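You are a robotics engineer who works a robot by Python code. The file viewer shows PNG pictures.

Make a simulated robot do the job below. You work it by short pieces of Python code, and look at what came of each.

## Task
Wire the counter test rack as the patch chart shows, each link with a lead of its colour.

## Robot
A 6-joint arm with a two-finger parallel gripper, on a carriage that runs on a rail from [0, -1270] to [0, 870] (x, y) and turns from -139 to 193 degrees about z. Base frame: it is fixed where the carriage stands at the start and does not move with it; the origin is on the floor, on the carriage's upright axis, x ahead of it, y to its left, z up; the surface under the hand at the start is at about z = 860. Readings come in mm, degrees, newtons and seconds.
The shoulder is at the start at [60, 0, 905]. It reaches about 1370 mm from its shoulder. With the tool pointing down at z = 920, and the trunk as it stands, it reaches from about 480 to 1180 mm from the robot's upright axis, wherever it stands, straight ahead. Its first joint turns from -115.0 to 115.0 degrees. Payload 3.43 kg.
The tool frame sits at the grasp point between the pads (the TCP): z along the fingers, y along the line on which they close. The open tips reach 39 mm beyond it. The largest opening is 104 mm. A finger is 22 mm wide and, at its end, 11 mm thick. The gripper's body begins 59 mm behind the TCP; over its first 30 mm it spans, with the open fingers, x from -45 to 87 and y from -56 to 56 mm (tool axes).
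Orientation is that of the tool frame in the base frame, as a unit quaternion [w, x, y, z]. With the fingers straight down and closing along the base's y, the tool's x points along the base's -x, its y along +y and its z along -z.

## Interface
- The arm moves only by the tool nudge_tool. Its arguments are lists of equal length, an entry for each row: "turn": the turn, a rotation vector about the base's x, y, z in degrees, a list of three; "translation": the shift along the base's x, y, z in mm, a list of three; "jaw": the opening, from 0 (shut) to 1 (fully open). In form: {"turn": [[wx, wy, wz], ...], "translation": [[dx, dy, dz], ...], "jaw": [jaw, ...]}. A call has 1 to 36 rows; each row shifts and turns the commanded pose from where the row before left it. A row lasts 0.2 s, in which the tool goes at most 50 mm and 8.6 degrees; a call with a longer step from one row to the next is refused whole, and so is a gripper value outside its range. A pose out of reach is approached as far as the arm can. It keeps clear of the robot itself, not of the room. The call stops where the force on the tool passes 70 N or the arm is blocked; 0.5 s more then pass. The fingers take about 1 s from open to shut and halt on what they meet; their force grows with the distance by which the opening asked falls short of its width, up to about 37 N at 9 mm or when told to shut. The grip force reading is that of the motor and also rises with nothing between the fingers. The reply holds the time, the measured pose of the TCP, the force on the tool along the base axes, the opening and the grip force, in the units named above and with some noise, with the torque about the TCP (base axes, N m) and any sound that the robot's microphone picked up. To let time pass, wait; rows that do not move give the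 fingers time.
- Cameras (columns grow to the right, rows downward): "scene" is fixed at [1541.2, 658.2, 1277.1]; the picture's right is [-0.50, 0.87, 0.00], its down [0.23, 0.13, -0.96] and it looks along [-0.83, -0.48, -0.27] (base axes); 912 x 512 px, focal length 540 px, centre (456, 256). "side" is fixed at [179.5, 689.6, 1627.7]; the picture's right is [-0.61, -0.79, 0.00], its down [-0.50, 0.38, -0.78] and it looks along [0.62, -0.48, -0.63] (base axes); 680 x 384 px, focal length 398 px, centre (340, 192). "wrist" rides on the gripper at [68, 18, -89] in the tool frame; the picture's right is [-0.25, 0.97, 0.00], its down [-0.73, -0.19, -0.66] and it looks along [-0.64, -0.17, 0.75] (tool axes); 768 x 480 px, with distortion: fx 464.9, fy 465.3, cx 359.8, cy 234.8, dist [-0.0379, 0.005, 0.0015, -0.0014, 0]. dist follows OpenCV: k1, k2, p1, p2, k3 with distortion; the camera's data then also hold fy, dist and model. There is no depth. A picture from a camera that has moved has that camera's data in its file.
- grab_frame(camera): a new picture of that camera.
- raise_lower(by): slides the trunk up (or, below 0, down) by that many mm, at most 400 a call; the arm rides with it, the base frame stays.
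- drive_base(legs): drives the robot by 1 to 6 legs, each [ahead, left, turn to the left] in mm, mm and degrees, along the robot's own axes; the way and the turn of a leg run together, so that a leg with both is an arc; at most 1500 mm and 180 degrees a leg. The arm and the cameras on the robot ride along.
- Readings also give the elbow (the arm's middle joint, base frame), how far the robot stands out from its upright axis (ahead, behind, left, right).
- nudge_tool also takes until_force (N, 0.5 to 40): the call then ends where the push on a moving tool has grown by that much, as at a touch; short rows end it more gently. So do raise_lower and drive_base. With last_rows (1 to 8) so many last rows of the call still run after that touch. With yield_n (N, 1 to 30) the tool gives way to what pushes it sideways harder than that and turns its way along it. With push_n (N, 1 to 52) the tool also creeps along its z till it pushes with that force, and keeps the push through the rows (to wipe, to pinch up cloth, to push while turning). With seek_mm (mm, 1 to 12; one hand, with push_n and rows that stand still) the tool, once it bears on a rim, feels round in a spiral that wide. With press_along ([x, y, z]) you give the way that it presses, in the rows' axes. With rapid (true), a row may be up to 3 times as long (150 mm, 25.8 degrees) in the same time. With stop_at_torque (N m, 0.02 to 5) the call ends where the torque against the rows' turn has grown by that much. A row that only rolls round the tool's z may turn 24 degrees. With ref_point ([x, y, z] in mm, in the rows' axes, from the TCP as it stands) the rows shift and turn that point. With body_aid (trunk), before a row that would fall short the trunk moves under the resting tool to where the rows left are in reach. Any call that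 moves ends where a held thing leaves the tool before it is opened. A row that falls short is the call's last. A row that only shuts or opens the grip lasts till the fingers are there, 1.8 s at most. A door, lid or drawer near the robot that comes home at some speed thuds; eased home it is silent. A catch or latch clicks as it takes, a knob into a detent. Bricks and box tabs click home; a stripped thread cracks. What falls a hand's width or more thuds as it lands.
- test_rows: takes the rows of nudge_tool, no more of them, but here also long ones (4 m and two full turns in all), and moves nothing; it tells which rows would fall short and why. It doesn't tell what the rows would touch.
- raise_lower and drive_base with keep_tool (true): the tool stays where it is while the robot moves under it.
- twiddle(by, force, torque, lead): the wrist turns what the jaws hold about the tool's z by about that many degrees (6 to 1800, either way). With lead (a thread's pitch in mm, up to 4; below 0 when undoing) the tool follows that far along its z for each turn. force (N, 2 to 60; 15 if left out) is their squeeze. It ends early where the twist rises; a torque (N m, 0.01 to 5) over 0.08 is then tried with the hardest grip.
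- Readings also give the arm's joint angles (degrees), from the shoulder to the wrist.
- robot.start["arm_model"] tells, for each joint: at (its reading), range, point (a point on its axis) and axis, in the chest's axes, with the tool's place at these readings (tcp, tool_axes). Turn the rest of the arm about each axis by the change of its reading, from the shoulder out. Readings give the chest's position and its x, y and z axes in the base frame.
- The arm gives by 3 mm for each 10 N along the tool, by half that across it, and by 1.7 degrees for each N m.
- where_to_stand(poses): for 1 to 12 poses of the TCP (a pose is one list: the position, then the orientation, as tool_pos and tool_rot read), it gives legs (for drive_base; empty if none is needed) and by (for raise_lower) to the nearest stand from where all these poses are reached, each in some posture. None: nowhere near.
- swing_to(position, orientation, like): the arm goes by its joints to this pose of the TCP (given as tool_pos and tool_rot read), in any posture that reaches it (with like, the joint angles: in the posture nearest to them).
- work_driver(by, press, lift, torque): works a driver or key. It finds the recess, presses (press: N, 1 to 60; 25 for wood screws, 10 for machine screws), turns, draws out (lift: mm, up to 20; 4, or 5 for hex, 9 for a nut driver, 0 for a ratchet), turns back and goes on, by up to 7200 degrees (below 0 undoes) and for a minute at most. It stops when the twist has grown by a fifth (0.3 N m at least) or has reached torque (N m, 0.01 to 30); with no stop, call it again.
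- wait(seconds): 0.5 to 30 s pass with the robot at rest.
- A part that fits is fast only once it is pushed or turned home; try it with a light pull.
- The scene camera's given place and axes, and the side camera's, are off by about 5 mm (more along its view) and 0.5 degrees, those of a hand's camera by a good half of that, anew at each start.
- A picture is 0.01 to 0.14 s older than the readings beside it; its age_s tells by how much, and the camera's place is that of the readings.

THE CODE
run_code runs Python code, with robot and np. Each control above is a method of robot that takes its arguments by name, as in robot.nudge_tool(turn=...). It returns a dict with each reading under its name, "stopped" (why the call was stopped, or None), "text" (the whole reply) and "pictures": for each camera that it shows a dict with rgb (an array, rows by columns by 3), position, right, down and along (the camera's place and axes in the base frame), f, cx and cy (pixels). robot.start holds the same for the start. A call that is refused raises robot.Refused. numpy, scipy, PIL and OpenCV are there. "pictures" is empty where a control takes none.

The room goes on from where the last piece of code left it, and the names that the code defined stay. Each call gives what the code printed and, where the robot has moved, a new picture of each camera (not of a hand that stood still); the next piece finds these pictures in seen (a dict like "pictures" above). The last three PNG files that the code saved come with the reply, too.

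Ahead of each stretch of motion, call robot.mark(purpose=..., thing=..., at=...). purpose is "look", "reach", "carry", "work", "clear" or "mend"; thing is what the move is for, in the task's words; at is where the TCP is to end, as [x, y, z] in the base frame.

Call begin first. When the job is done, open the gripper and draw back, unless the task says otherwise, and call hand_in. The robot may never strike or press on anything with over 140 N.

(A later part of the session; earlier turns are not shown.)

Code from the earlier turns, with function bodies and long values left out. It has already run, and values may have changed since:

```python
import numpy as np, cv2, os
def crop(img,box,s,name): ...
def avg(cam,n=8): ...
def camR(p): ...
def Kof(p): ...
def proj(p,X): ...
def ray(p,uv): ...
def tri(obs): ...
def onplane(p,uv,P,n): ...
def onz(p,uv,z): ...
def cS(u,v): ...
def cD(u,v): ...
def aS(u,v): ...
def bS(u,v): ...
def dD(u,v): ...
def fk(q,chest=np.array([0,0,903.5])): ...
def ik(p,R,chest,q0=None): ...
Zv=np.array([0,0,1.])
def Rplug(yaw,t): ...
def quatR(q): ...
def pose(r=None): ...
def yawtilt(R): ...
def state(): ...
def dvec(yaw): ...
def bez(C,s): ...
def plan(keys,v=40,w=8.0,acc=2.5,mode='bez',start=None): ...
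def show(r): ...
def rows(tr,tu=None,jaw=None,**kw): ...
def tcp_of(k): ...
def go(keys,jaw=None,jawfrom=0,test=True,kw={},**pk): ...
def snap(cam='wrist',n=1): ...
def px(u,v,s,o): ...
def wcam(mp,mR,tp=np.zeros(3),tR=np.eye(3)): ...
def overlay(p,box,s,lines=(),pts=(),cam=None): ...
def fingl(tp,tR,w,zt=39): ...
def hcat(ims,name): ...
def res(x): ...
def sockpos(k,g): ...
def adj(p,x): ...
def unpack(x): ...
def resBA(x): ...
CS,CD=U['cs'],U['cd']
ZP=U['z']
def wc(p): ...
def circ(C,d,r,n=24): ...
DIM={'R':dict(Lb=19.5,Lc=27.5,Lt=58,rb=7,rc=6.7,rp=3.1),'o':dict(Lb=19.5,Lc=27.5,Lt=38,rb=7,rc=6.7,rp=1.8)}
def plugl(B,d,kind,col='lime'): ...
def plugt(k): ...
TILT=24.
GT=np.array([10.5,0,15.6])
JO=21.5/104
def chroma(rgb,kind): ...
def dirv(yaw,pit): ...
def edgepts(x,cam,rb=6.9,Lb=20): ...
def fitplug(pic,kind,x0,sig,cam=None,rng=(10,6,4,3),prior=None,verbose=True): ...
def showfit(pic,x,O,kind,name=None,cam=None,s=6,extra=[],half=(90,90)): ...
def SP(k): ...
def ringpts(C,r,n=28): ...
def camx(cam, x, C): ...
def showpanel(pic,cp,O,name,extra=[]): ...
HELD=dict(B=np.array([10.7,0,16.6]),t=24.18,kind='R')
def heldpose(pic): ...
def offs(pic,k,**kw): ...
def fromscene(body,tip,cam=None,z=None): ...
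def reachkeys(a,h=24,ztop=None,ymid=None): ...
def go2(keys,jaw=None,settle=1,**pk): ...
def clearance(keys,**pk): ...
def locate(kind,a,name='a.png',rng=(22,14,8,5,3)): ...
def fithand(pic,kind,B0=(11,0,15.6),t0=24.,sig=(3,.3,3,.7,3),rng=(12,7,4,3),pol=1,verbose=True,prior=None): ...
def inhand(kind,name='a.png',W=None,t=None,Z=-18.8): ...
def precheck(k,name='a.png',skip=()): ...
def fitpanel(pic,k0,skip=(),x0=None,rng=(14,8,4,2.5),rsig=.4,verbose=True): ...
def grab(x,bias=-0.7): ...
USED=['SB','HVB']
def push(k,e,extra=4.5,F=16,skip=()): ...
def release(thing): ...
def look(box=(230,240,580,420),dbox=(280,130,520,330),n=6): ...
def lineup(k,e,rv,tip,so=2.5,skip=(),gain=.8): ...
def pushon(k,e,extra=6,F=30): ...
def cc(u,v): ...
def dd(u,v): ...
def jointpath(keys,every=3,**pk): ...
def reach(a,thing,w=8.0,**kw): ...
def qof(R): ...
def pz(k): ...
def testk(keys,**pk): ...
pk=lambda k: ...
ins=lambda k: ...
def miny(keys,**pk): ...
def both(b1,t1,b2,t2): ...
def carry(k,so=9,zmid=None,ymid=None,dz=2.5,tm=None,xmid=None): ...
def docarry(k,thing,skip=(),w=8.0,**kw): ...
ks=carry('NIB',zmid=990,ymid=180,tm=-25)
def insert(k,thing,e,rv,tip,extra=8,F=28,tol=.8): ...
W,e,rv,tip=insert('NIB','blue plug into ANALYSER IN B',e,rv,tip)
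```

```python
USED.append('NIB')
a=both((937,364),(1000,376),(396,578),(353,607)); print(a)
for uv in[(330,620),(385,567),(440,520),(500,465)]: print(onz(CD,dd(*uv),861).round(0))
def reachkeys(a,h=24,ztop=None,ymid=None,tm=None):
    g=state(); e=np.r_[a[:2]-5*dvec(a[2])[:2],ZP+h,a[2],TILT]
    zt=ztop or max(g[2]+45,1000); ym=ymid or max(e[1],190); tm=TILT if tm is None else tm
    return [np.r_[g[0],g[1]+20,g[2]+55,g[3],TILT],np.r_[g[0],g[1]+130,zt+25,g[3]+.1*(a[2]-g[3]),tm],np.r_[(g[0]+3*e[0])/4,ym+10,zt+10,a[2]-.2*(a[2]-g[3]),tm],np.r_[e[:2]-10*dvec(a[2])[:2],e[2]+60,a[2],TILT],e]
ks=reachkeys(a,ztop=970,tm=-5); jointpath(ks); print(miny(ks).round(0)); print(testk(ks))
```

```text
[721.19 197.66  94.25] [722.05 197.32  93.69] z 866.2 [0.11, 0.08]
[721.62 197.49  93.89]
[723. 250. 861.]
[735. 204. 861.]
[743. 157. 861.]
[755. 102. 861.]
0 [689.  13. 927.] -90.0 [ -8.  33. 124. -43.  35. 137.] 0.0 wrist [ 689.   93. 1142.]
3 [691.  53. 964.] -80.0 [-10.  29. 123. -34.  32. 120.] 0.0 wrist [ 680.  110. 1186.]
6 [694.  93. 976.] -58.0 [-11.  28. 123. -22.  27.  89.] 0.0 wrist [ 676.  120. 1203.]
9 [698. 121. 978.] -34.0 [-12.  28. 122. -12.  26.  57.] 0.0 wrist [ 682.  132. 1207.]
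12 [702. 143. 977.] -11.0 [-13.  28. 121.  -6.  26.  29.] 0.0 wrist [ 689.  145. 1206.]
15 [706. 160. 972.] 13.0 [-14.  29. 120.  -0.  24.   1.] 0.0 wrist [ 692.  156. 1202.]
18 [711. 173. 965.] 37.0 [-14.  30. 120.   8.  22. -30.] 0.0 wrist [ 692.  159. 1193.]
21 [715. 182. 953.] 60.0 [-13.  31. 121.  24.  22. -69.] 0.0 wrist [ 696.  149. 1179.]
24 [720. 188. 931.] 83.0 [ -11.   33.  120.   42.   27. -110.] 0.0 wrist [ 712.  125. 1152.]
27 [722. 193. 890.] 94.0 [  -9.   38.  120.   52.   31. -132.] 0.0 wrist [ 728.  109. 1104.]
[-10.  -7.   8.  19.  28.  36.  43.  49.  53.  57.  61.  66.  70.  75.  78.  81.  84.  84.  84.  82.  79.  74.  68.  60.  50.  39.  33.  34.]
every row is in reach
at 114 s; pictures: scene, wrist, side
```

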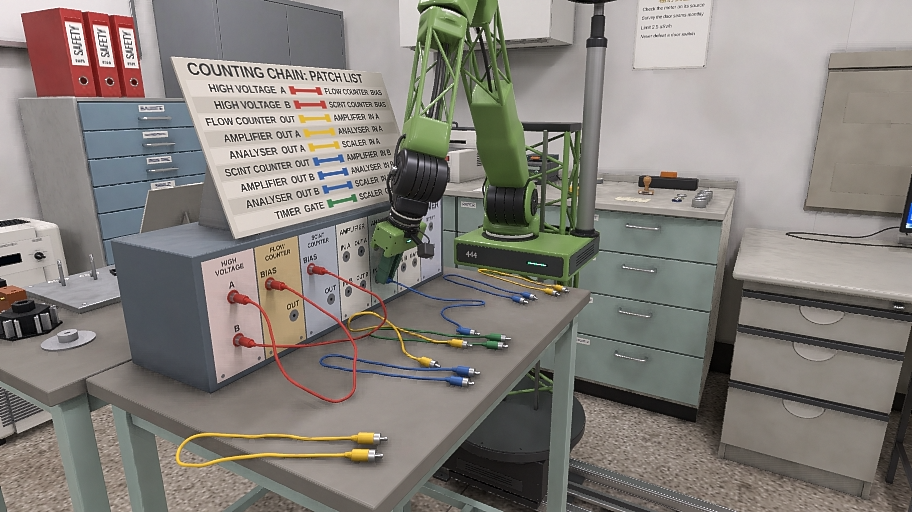

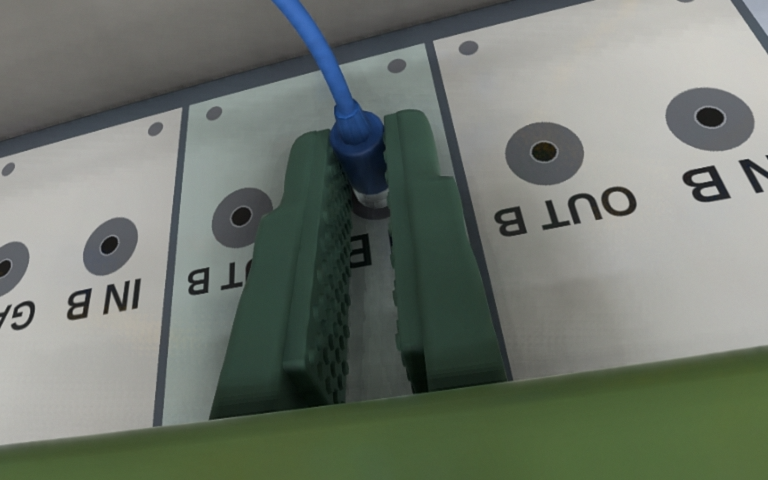

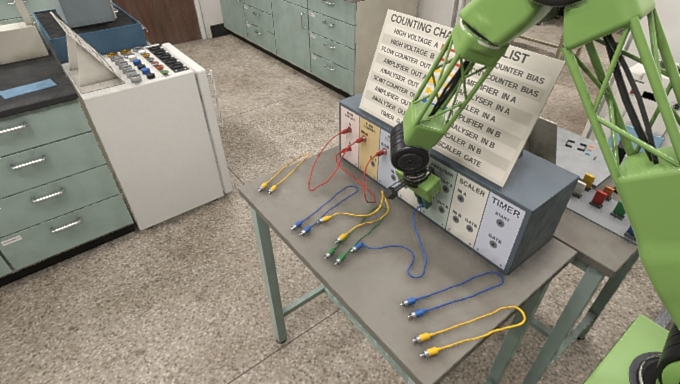

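```python
release('blue plug in ANALYSER IN B')
r=reach(a,'second plug of the blue lead',ztop=970,tm=-5)
W,x=locate('B',a)
def footprint(x,w=21.5,z=None,dl=0):
    d=dvec(x[3]); l=np.cross(Zv,d); B=np.r_[x[:2],x[2]-5 if z is None else z]; L=[]
    for sg in(-1,1):
        a_,b_=sg*(w/2)+dl,sg*(w/2+12)+dl
        L.append(([B+u*d+v*l for u,v in[(3,a_),(3,b_),(13,b_),(13,a_),(3,a_)]],'red'))
    return L
overlay(W,(250,0,500,220),5,footprint(x),cam=wc(W)).save('b.png')
```

```text
t 115.1 stopped None G [690.52  16.4  927.09 -90.16  23.83] F [-0.5, 0.2, 0.2] M [0.01, 0.0, 0.03] grip 21.5 0.0
    ["joints allow a turn about the tool's z of: [30.0, -310.0]"]
27 rows; test: every row is in reach
t 120.8 stopped None G [721.48 192.64 889.18  94.18  23.95] F [-0.4, 0.3, -0.2] M [0.01, 0.02, 0.0] grip 21.5 0.0
    ["joints allow a turn about the tool's z of: [300.0, -40.0]"]
cmd [721.96 192.5  889.85  93.89  24.  ]
fit [722.99 200.01 868.19  94.62  -0.01] sd [0.07 0.58 0.48 0.31 0.37] n 52 of 52 med res 0.255
at 121 s; pictures: scene, wrist, side, a.png, b.png
```

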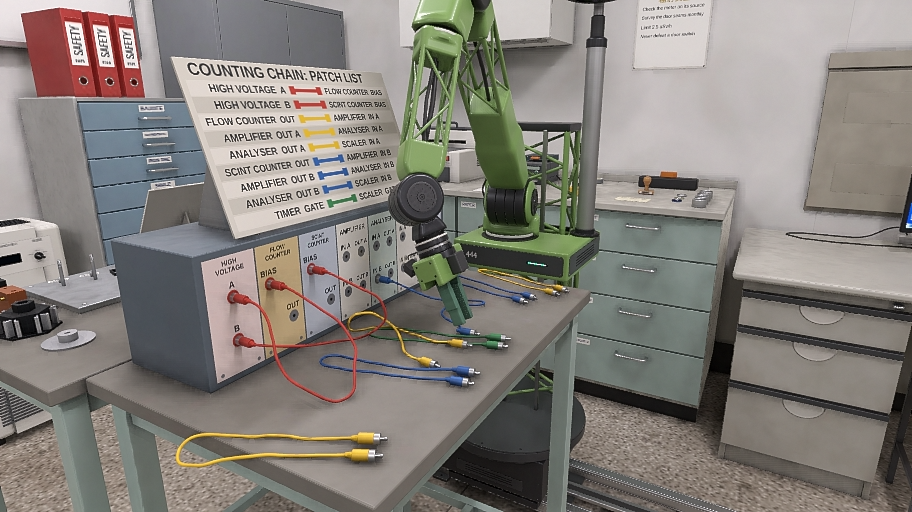

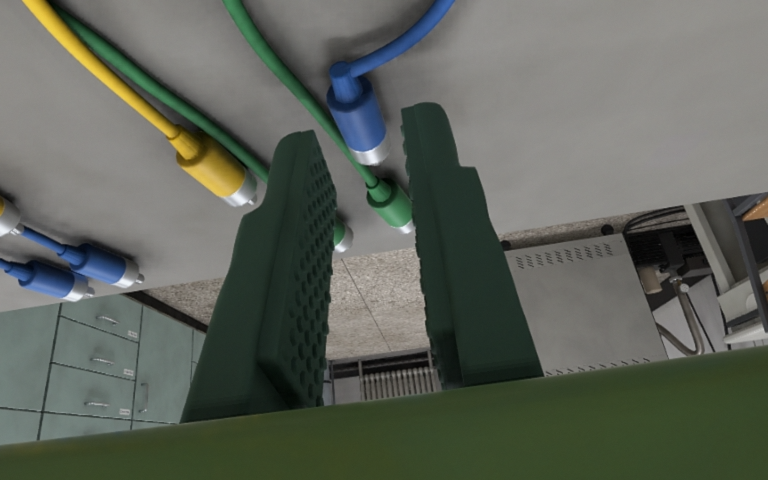

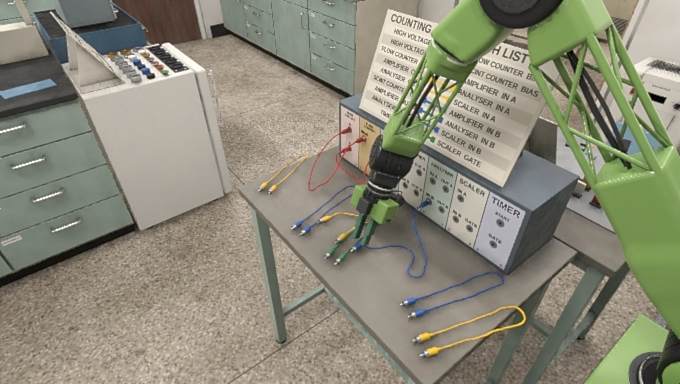

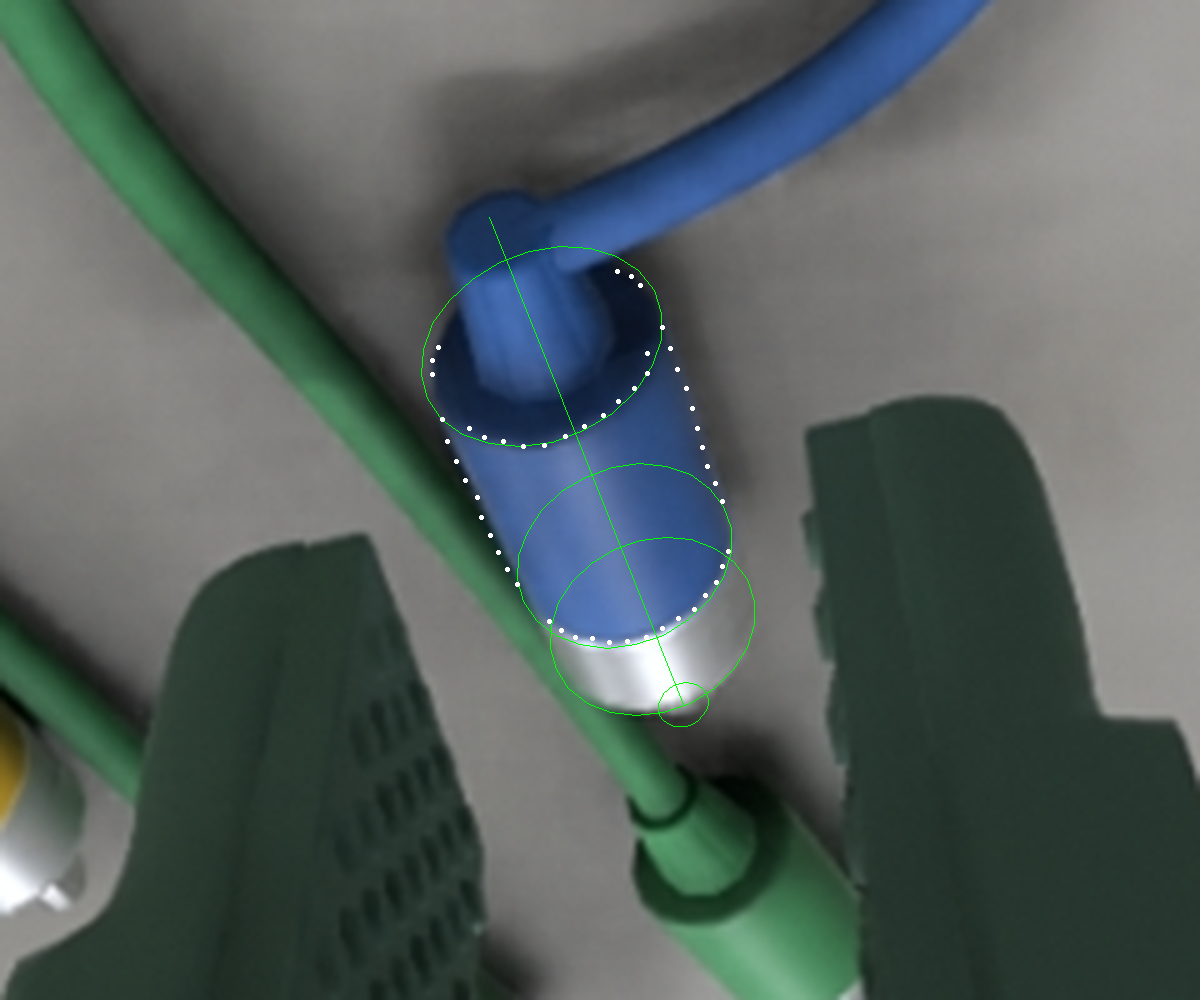

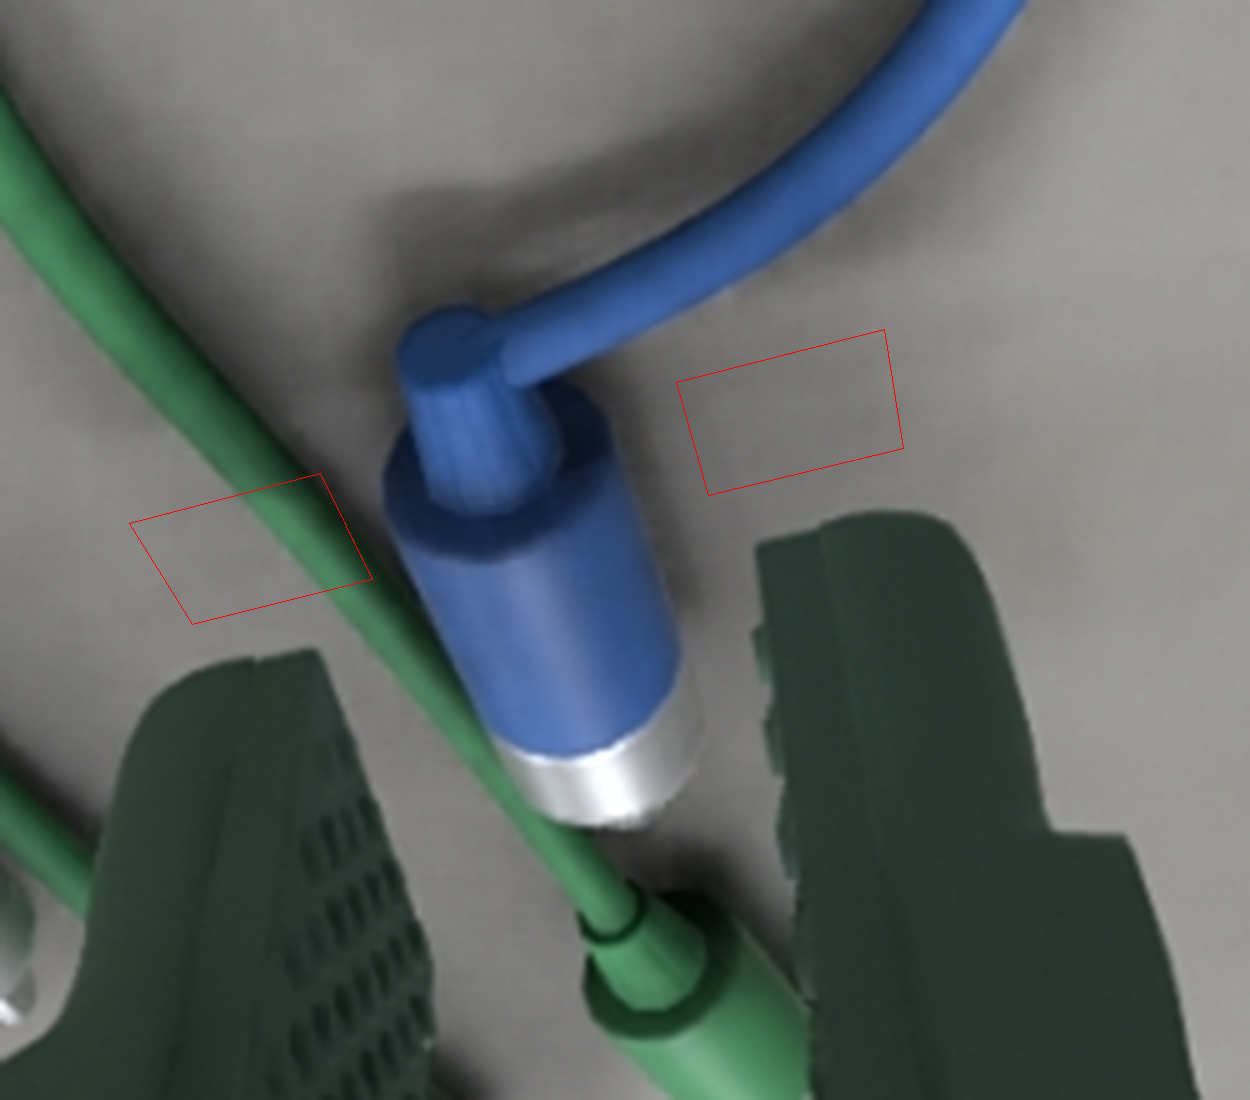

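```python
g=state(); d_=dvec(x[3]); l_=np.cross(Zv,d_)
tgt=x[:3]+[0,0,5.2]+2.0*d_+1.0*l_; d=tgt-g[:3]
robot.mark(purpose='reach',thing='second plug of the blue lead',at=tcp_of([*(x[:3]+15*l_),x[3],TILT]))
r=rows([[d[0]*k,d[1]*k,d[2]/4] for k in(.3,.4,.3,0)]+[[0,0,0]],until_force=2)
Wa=snap('wrist',2); xa,O=fitplug(Wa,'B',x,[3,3,3,4,1]); print('rel',xa[:3]-state()[:3])
hcat([overlay(Wa,(250,40,500,260),3)],'a.png')
if not r['stopped']:
    r=rows([l_*k for k in(2,3.5,4,3.5,2)]+[[0,0,0]],until_force=2)
    W=snap('wrist',2); x0=xa.copy(); x0[:3]+=13*l_; x,O=fitplug(W,'B',x0,[5,5,2,8,1],rng=(14,8,5,3)); print('rel',x[:3]-state()[:3])
    overlay(W,(250,40,500,260),5,footprint(np.r_[state()[:2],x[2],state()[3]])+plugl(x[:3],dirv(x[3],x[4]),'B'),cam=wc(W)).save('b.png')
```

```text
t 122.1 stopped None G [722.39 203.26 873.18  94.08  24.01] F [-0.5, 0.0, 0.4] M [0.0, 0.01, -0.02] grip 21.5 0.2
    ["joints allow a turn about the tool's z of: [300.0, -40.0]"]
fit [723.23 203.86 865.7   95.07   1.49] sd [0.07 0.43 0.33 0.27 0.31] n 52 of 52 med res 0.245
rel [ 0.84  0.6  -7.48]
t 123.4 stopped None G [707.79 198.56 873.68  94.08  24.01] F [0.5, 0.2, 0.3] M [0.01, -0.02, 0.05] grip 21.5 0.1
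    ["joints allow a turn about the tool's z of: [310.0, -30.0]"]
fit [711.51 200.36 867.1   92.51   1.21] sd [0.07 0.39 0.3  0.27 0.33] n 51 of 52 med res 0.245
rel [ 3.72  1.8  -6.58]
at 123 s; pictures: scene, wrist, side, a.png, b.png
```

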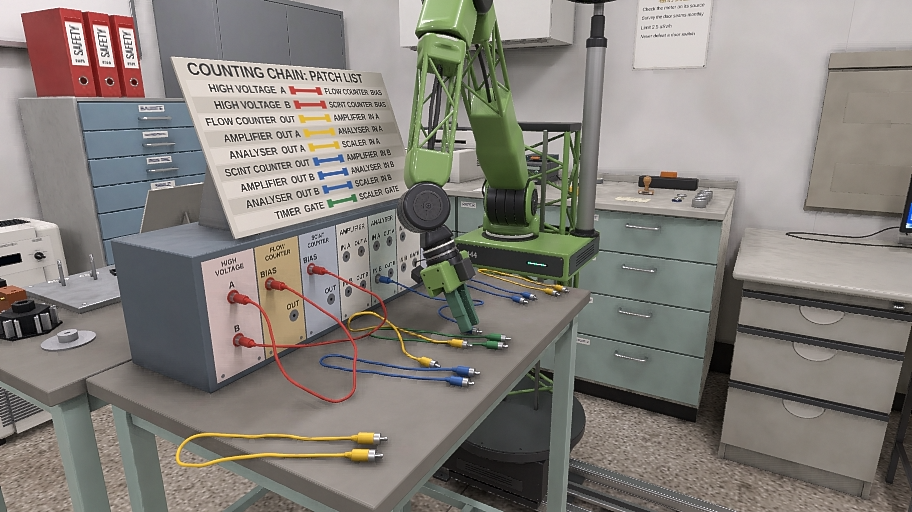

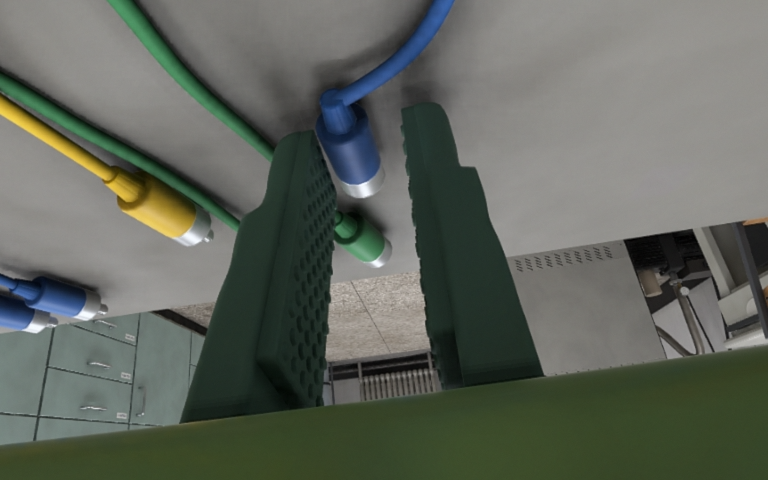

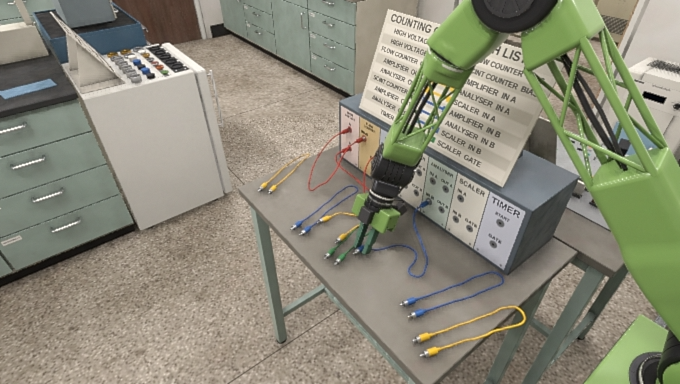

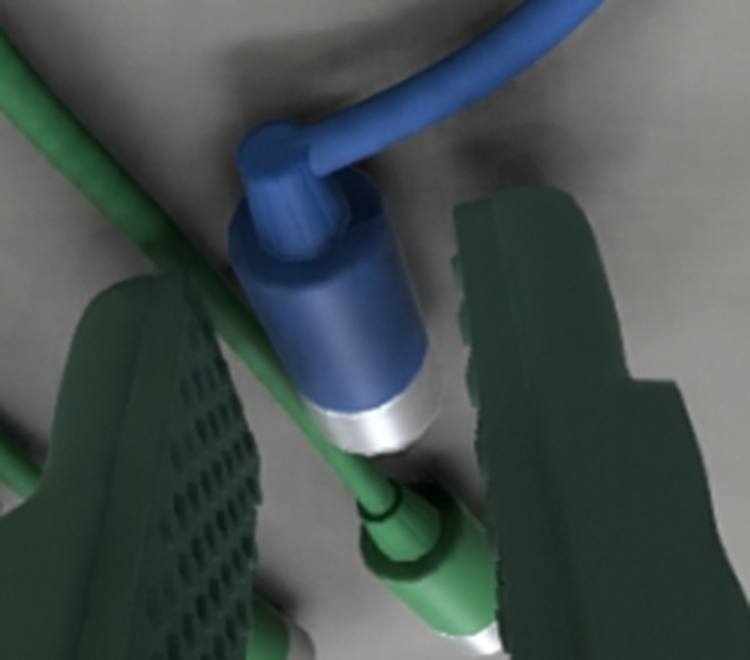

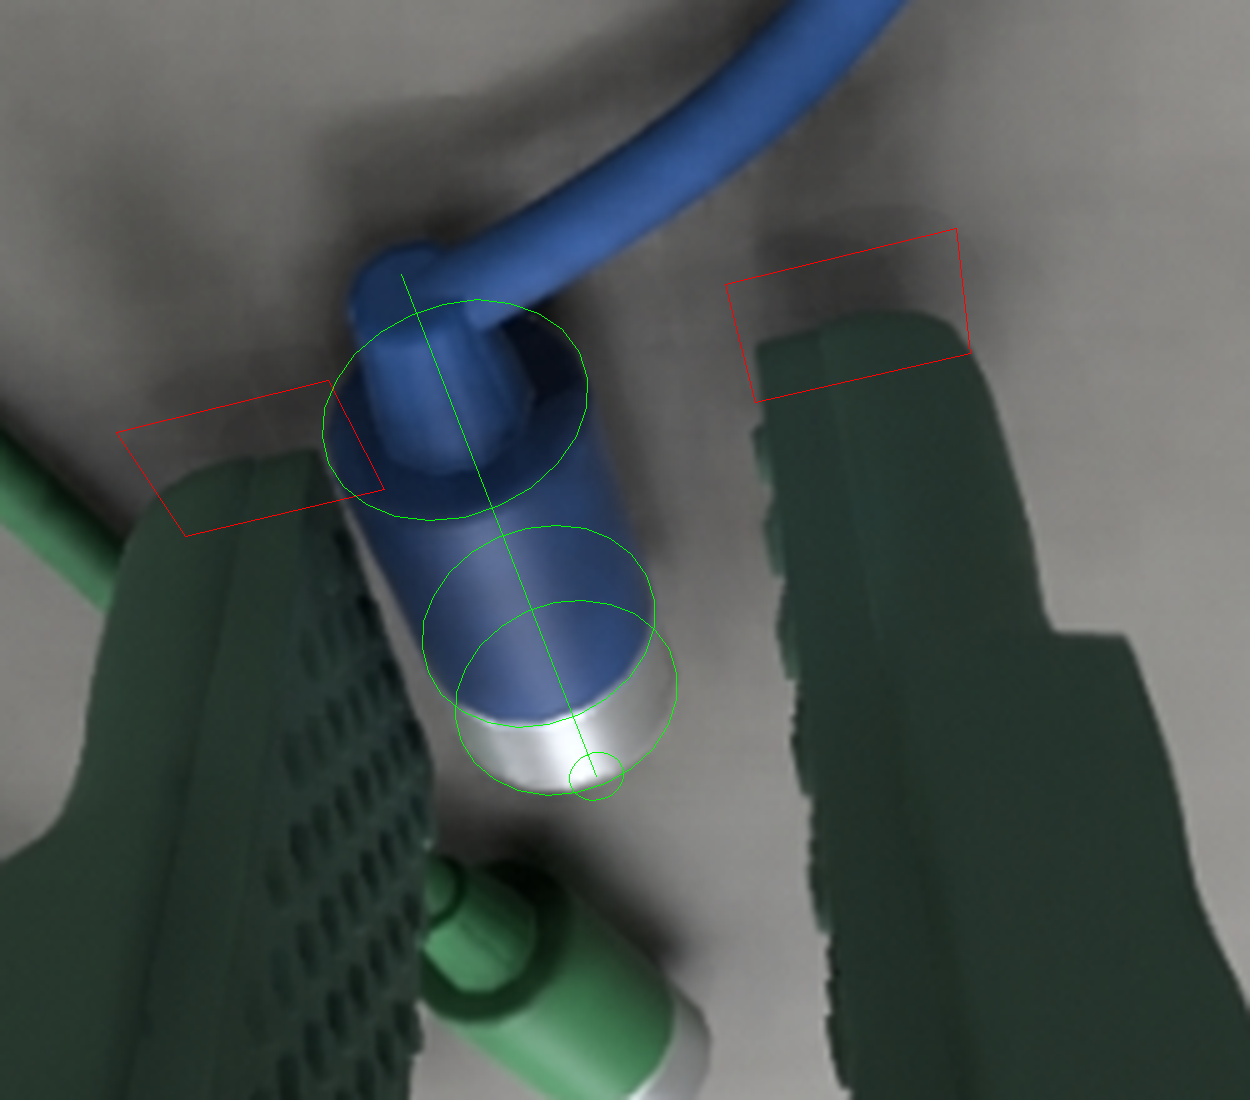

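```python
r=rows([[0,.3,-2],[0,.3,-2]]+[[0,0,-1.5]]*5+[[0,0,-.6],[0,0,-.7],[0,0,0]],jaw=[JO]*7+[0]*3,until_force=2.5,last_rows=3)
W=inhand('B'); print(HELD['B'],HELD['t'],HELD['d'])
```

```text
t 126.1 stopped None G [706.72 202.99 867.07  94.15  24.1 ] F [-0.1, 0.0, 2.3] M [0.06, 0.0, 0.03] grip 14.2 36.9
    ["joints allow a turn about the tool's z of: [310.0, -30.0]", 'a touch in row 5; it went on from row 8']
hand fit: lat -0.02 d -5.51 Z -19.25 yaw 0.79 t 25.20 sd [0.15 0.62 0.63 0.43 1.13] n 25 res 0.58
hand fit: lat -0.10 d -5.53 Z -19.00 yaw 0.29 t 24.18 sd [0.07 0.25 0.14 0.31 0.21] n 25 res 0.77
[12.6   0.05 15.19] 24.183315777950504 -5.333116697284582
at 126 s; pictures: scene, wrist, side, a.png
```

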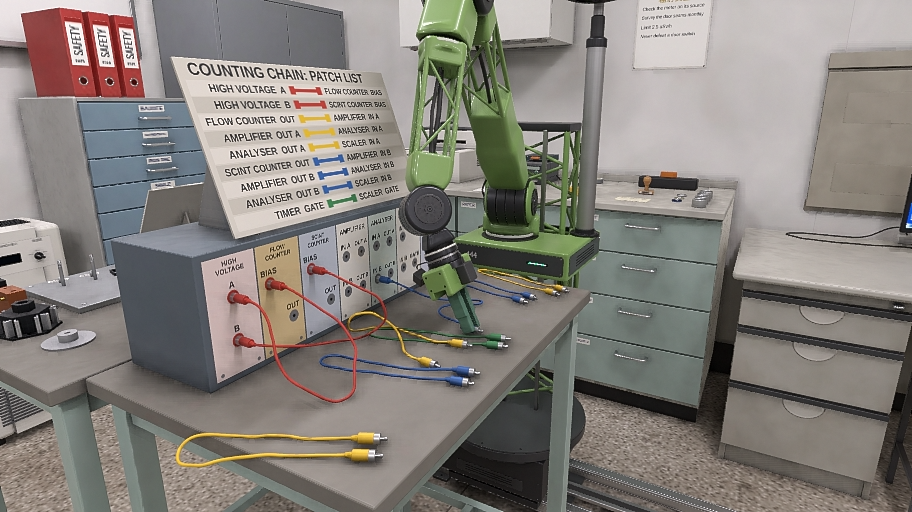

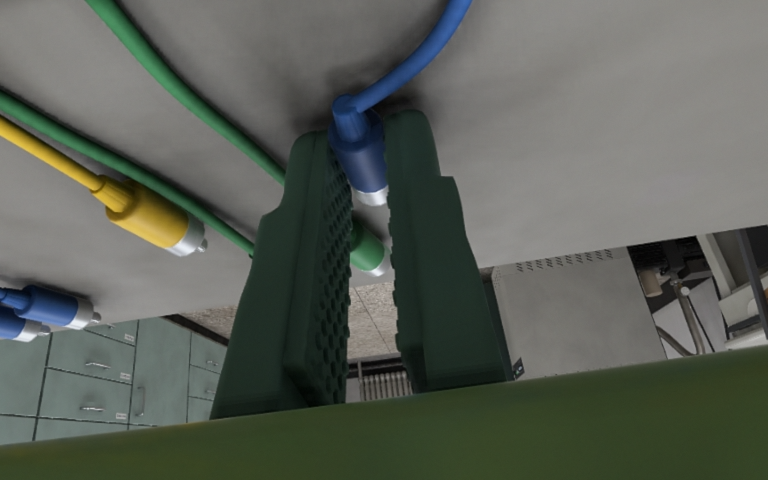

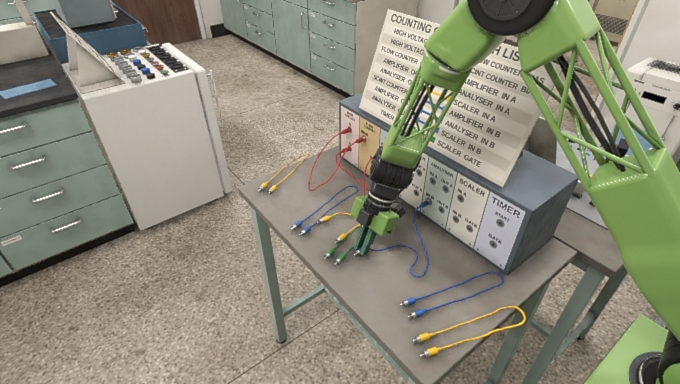

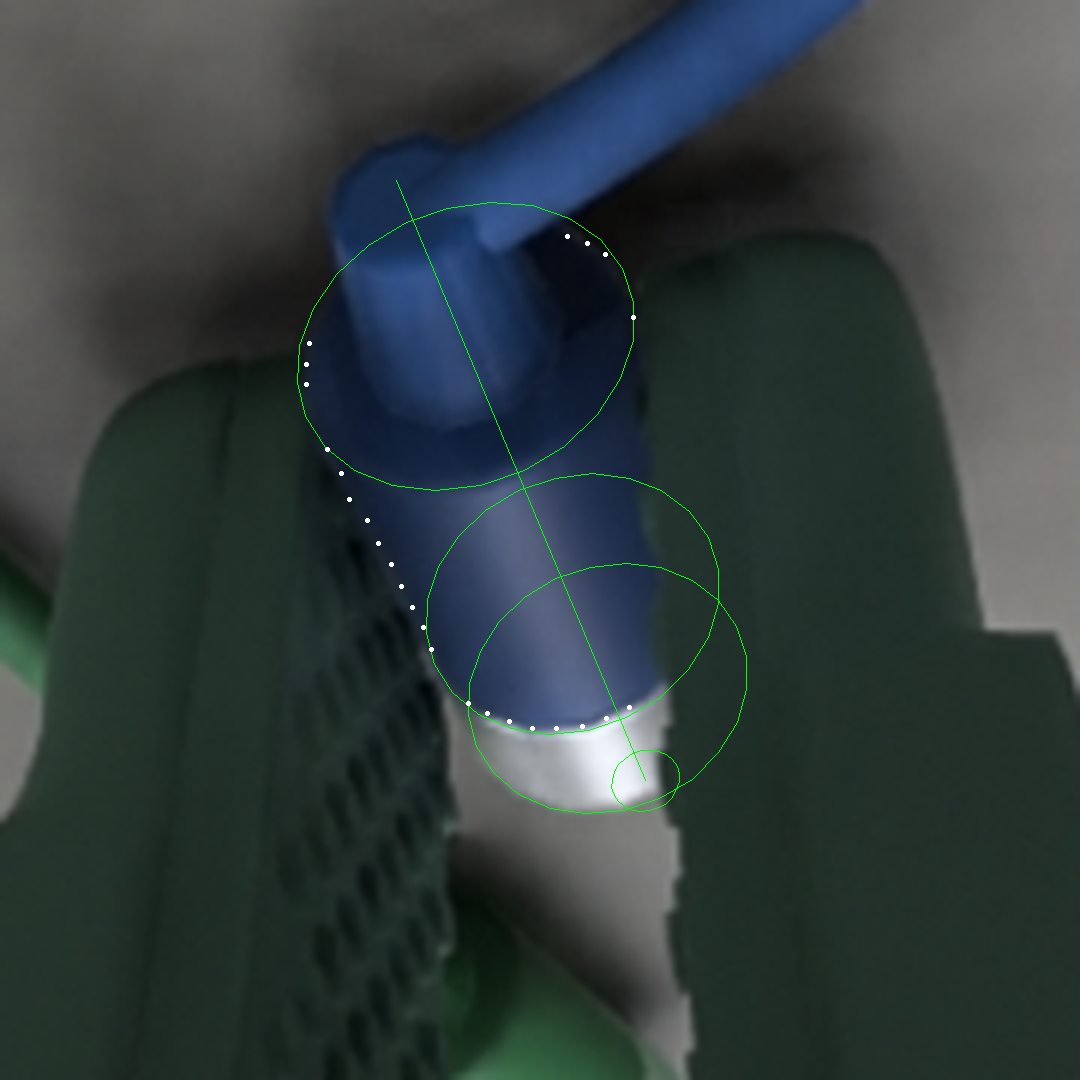

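```python
W,e,rv,tip=docarry('AOB','blue plug to AMPLIFIER OUT B',zmid=990,ymid=190,tm=-20,skip=USED)
```

```text
27 rows; test: every row is in reach
t 132.7 stopped None G [739.78  28.99 925.15 -89.77  24.5 ] F [0.3, 0.1, -0.9] M [0.03, 0.03, 0.03] grip 14.2 37.4
    ['mean force: [0.08, -0.1, -0.39]', "joints allow a turn about the tool's z of: [30.0, -300.0]"]
cmd [737.71  30.03 926.68 -90.    24.18]
panel [ 1.16  0.49  0.54  0.02 -0.07  0.07] sd [0.03 0.04 0.03] SO:28/0.12 AIB:28/0.14 AOB:8/0.23 NOB:28/0.12 CIB:28/0.13 s2-:14/0.24 s3+:14/0.13 s4-:14/0.19 s4+:14/0.25 s5+:14/0.25
tip to socket [-1.05 -7.47 -0.64] turn [ 0.33  0.   -0.16]
cam in tool [ 67.95  17.86 -90.43]
at 133 s; pictures: scene, wrist, side, a.png, b.png
```

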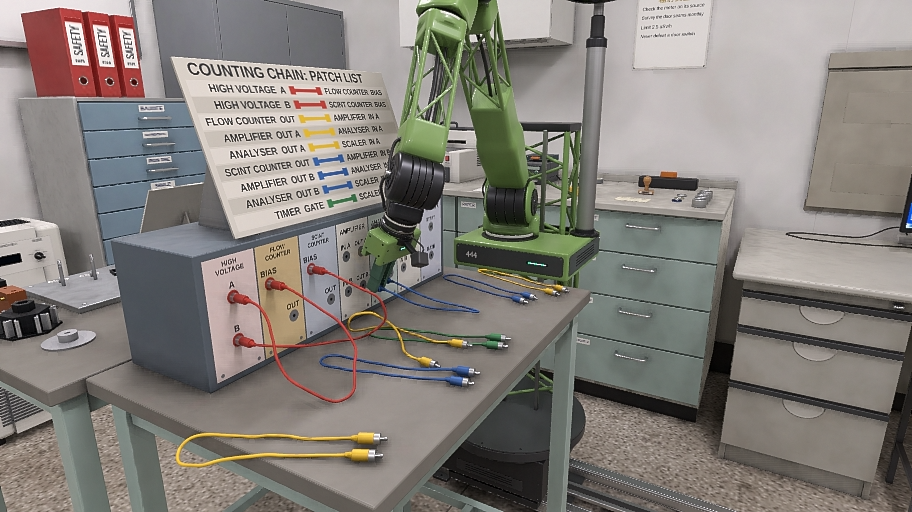

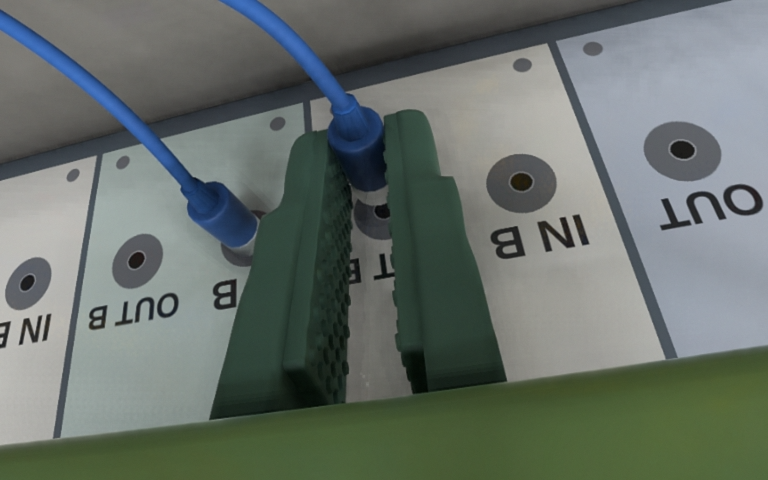

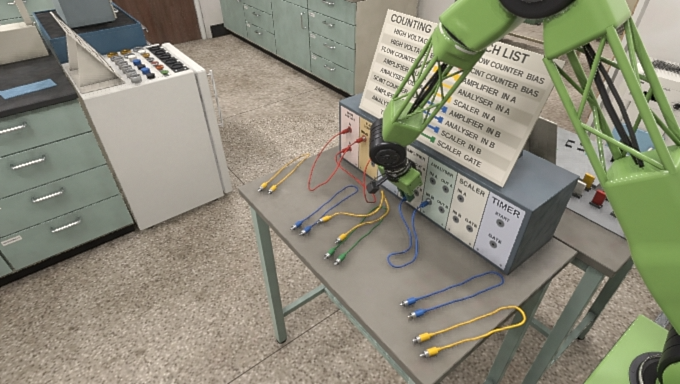

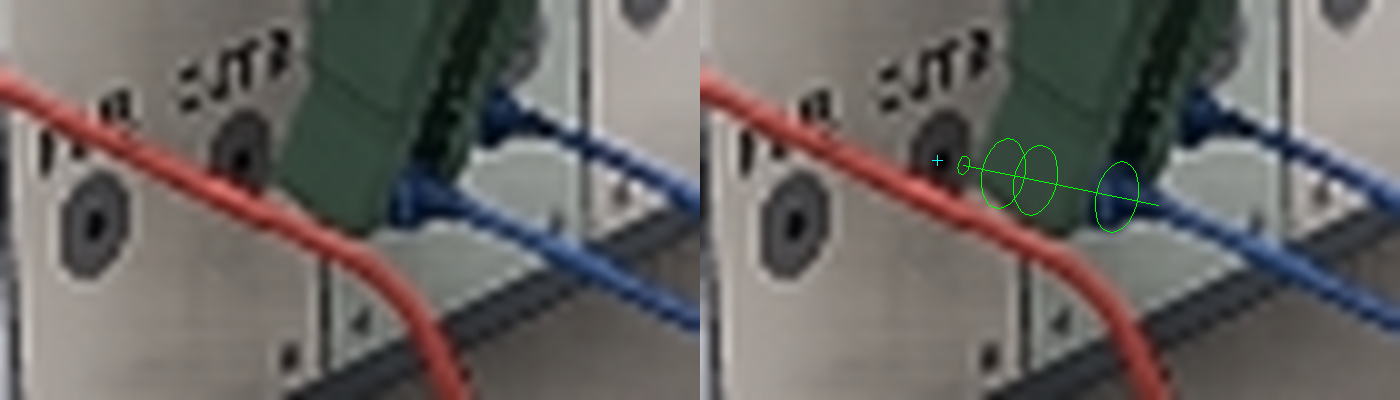

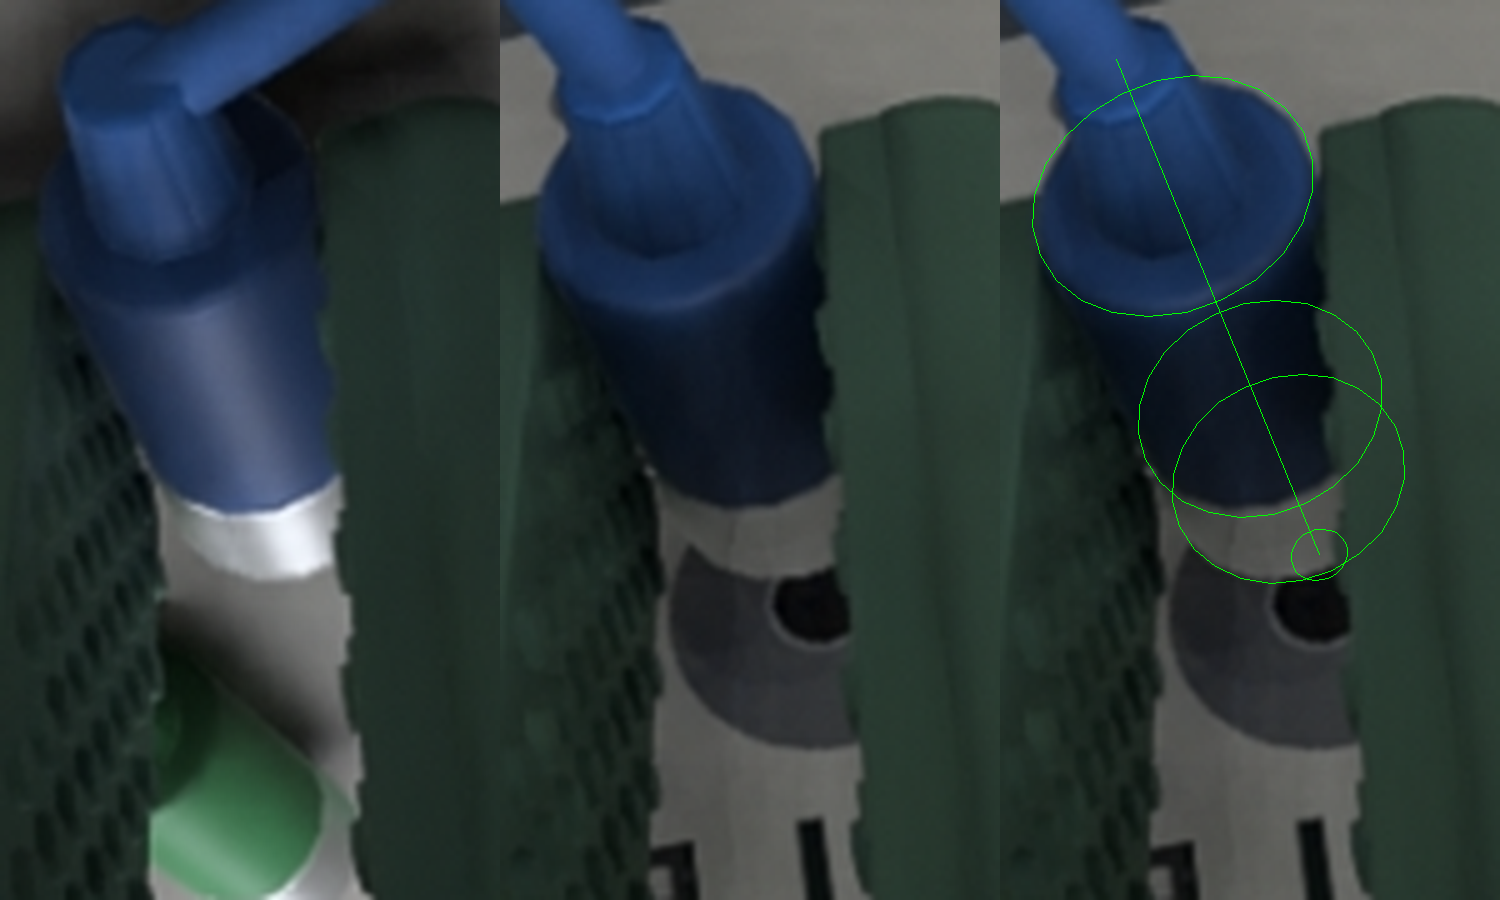

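```python
W,e,rv,tip=insert('AOB','blue plug into AMPLIFIER OUT B',e,rv,tip,extra=6,F=26)
S,D=look()
```

```text
t 133.6 stopped None G [736.48  26.59 926.25 -89.77  24.5 ] F [-0.5, -0.3, -0.5] M [0.03, 0.04, 0.0] grip 14.2 36.5
    ['mean force: [0.26, -0.27, -0.81]', "joints allow a turn about the tool's z of: [30.0, -300.0]"]
panel [-0.75  0.69  1.8   0.02 -0.06  0.06] sd [0.03 0.04 0.03] SO:28/0.13 AIB:28/0.25 AOB:9/0.13 NOB:28/0.12 CIB:25/0.13 s2-:14/0.25 s3+:14/0.25 s4-:14/0.25 s4+:14/0.13 s5+:14/0.24
tip to socket [ 0.34 -4.87 -0.47] turn [ 0.33  0.   -0.17]
   asked [-0.84 -3.97 -0.51] got [-1.39 -2.6  -0.16]
t 135.6 stopped None G [737.24  11.32 925.49 -89.65  23.77] F [-0.9, 23.9, -2.3] M [0.5, -0.04, -0.01] grip 14.2 36.5
    ["joints allow a turn about the tool's z of: [40.0, -300.0]", 'heard: snap']
panel [-0.38  0.51  1.01  0.02 -0.14  0.04] sd [0.04 0.03 0.03] SO:28/0.15 AIB:28/0.13 NOB:28/0.13 CIB:7/0.13 s2-:11/0.13 s3+:14/0.25 s4-:14/0.14 s4+:14/0.14 s5+:14/0.14
tip to socket [-0.14 10.21 -0.04] turn [-0.4  -0.   -0.32]
overshoot 5.792097969942743
at 136 s; pictures: scene, wrist, side, b.png, c.png, d.png
```

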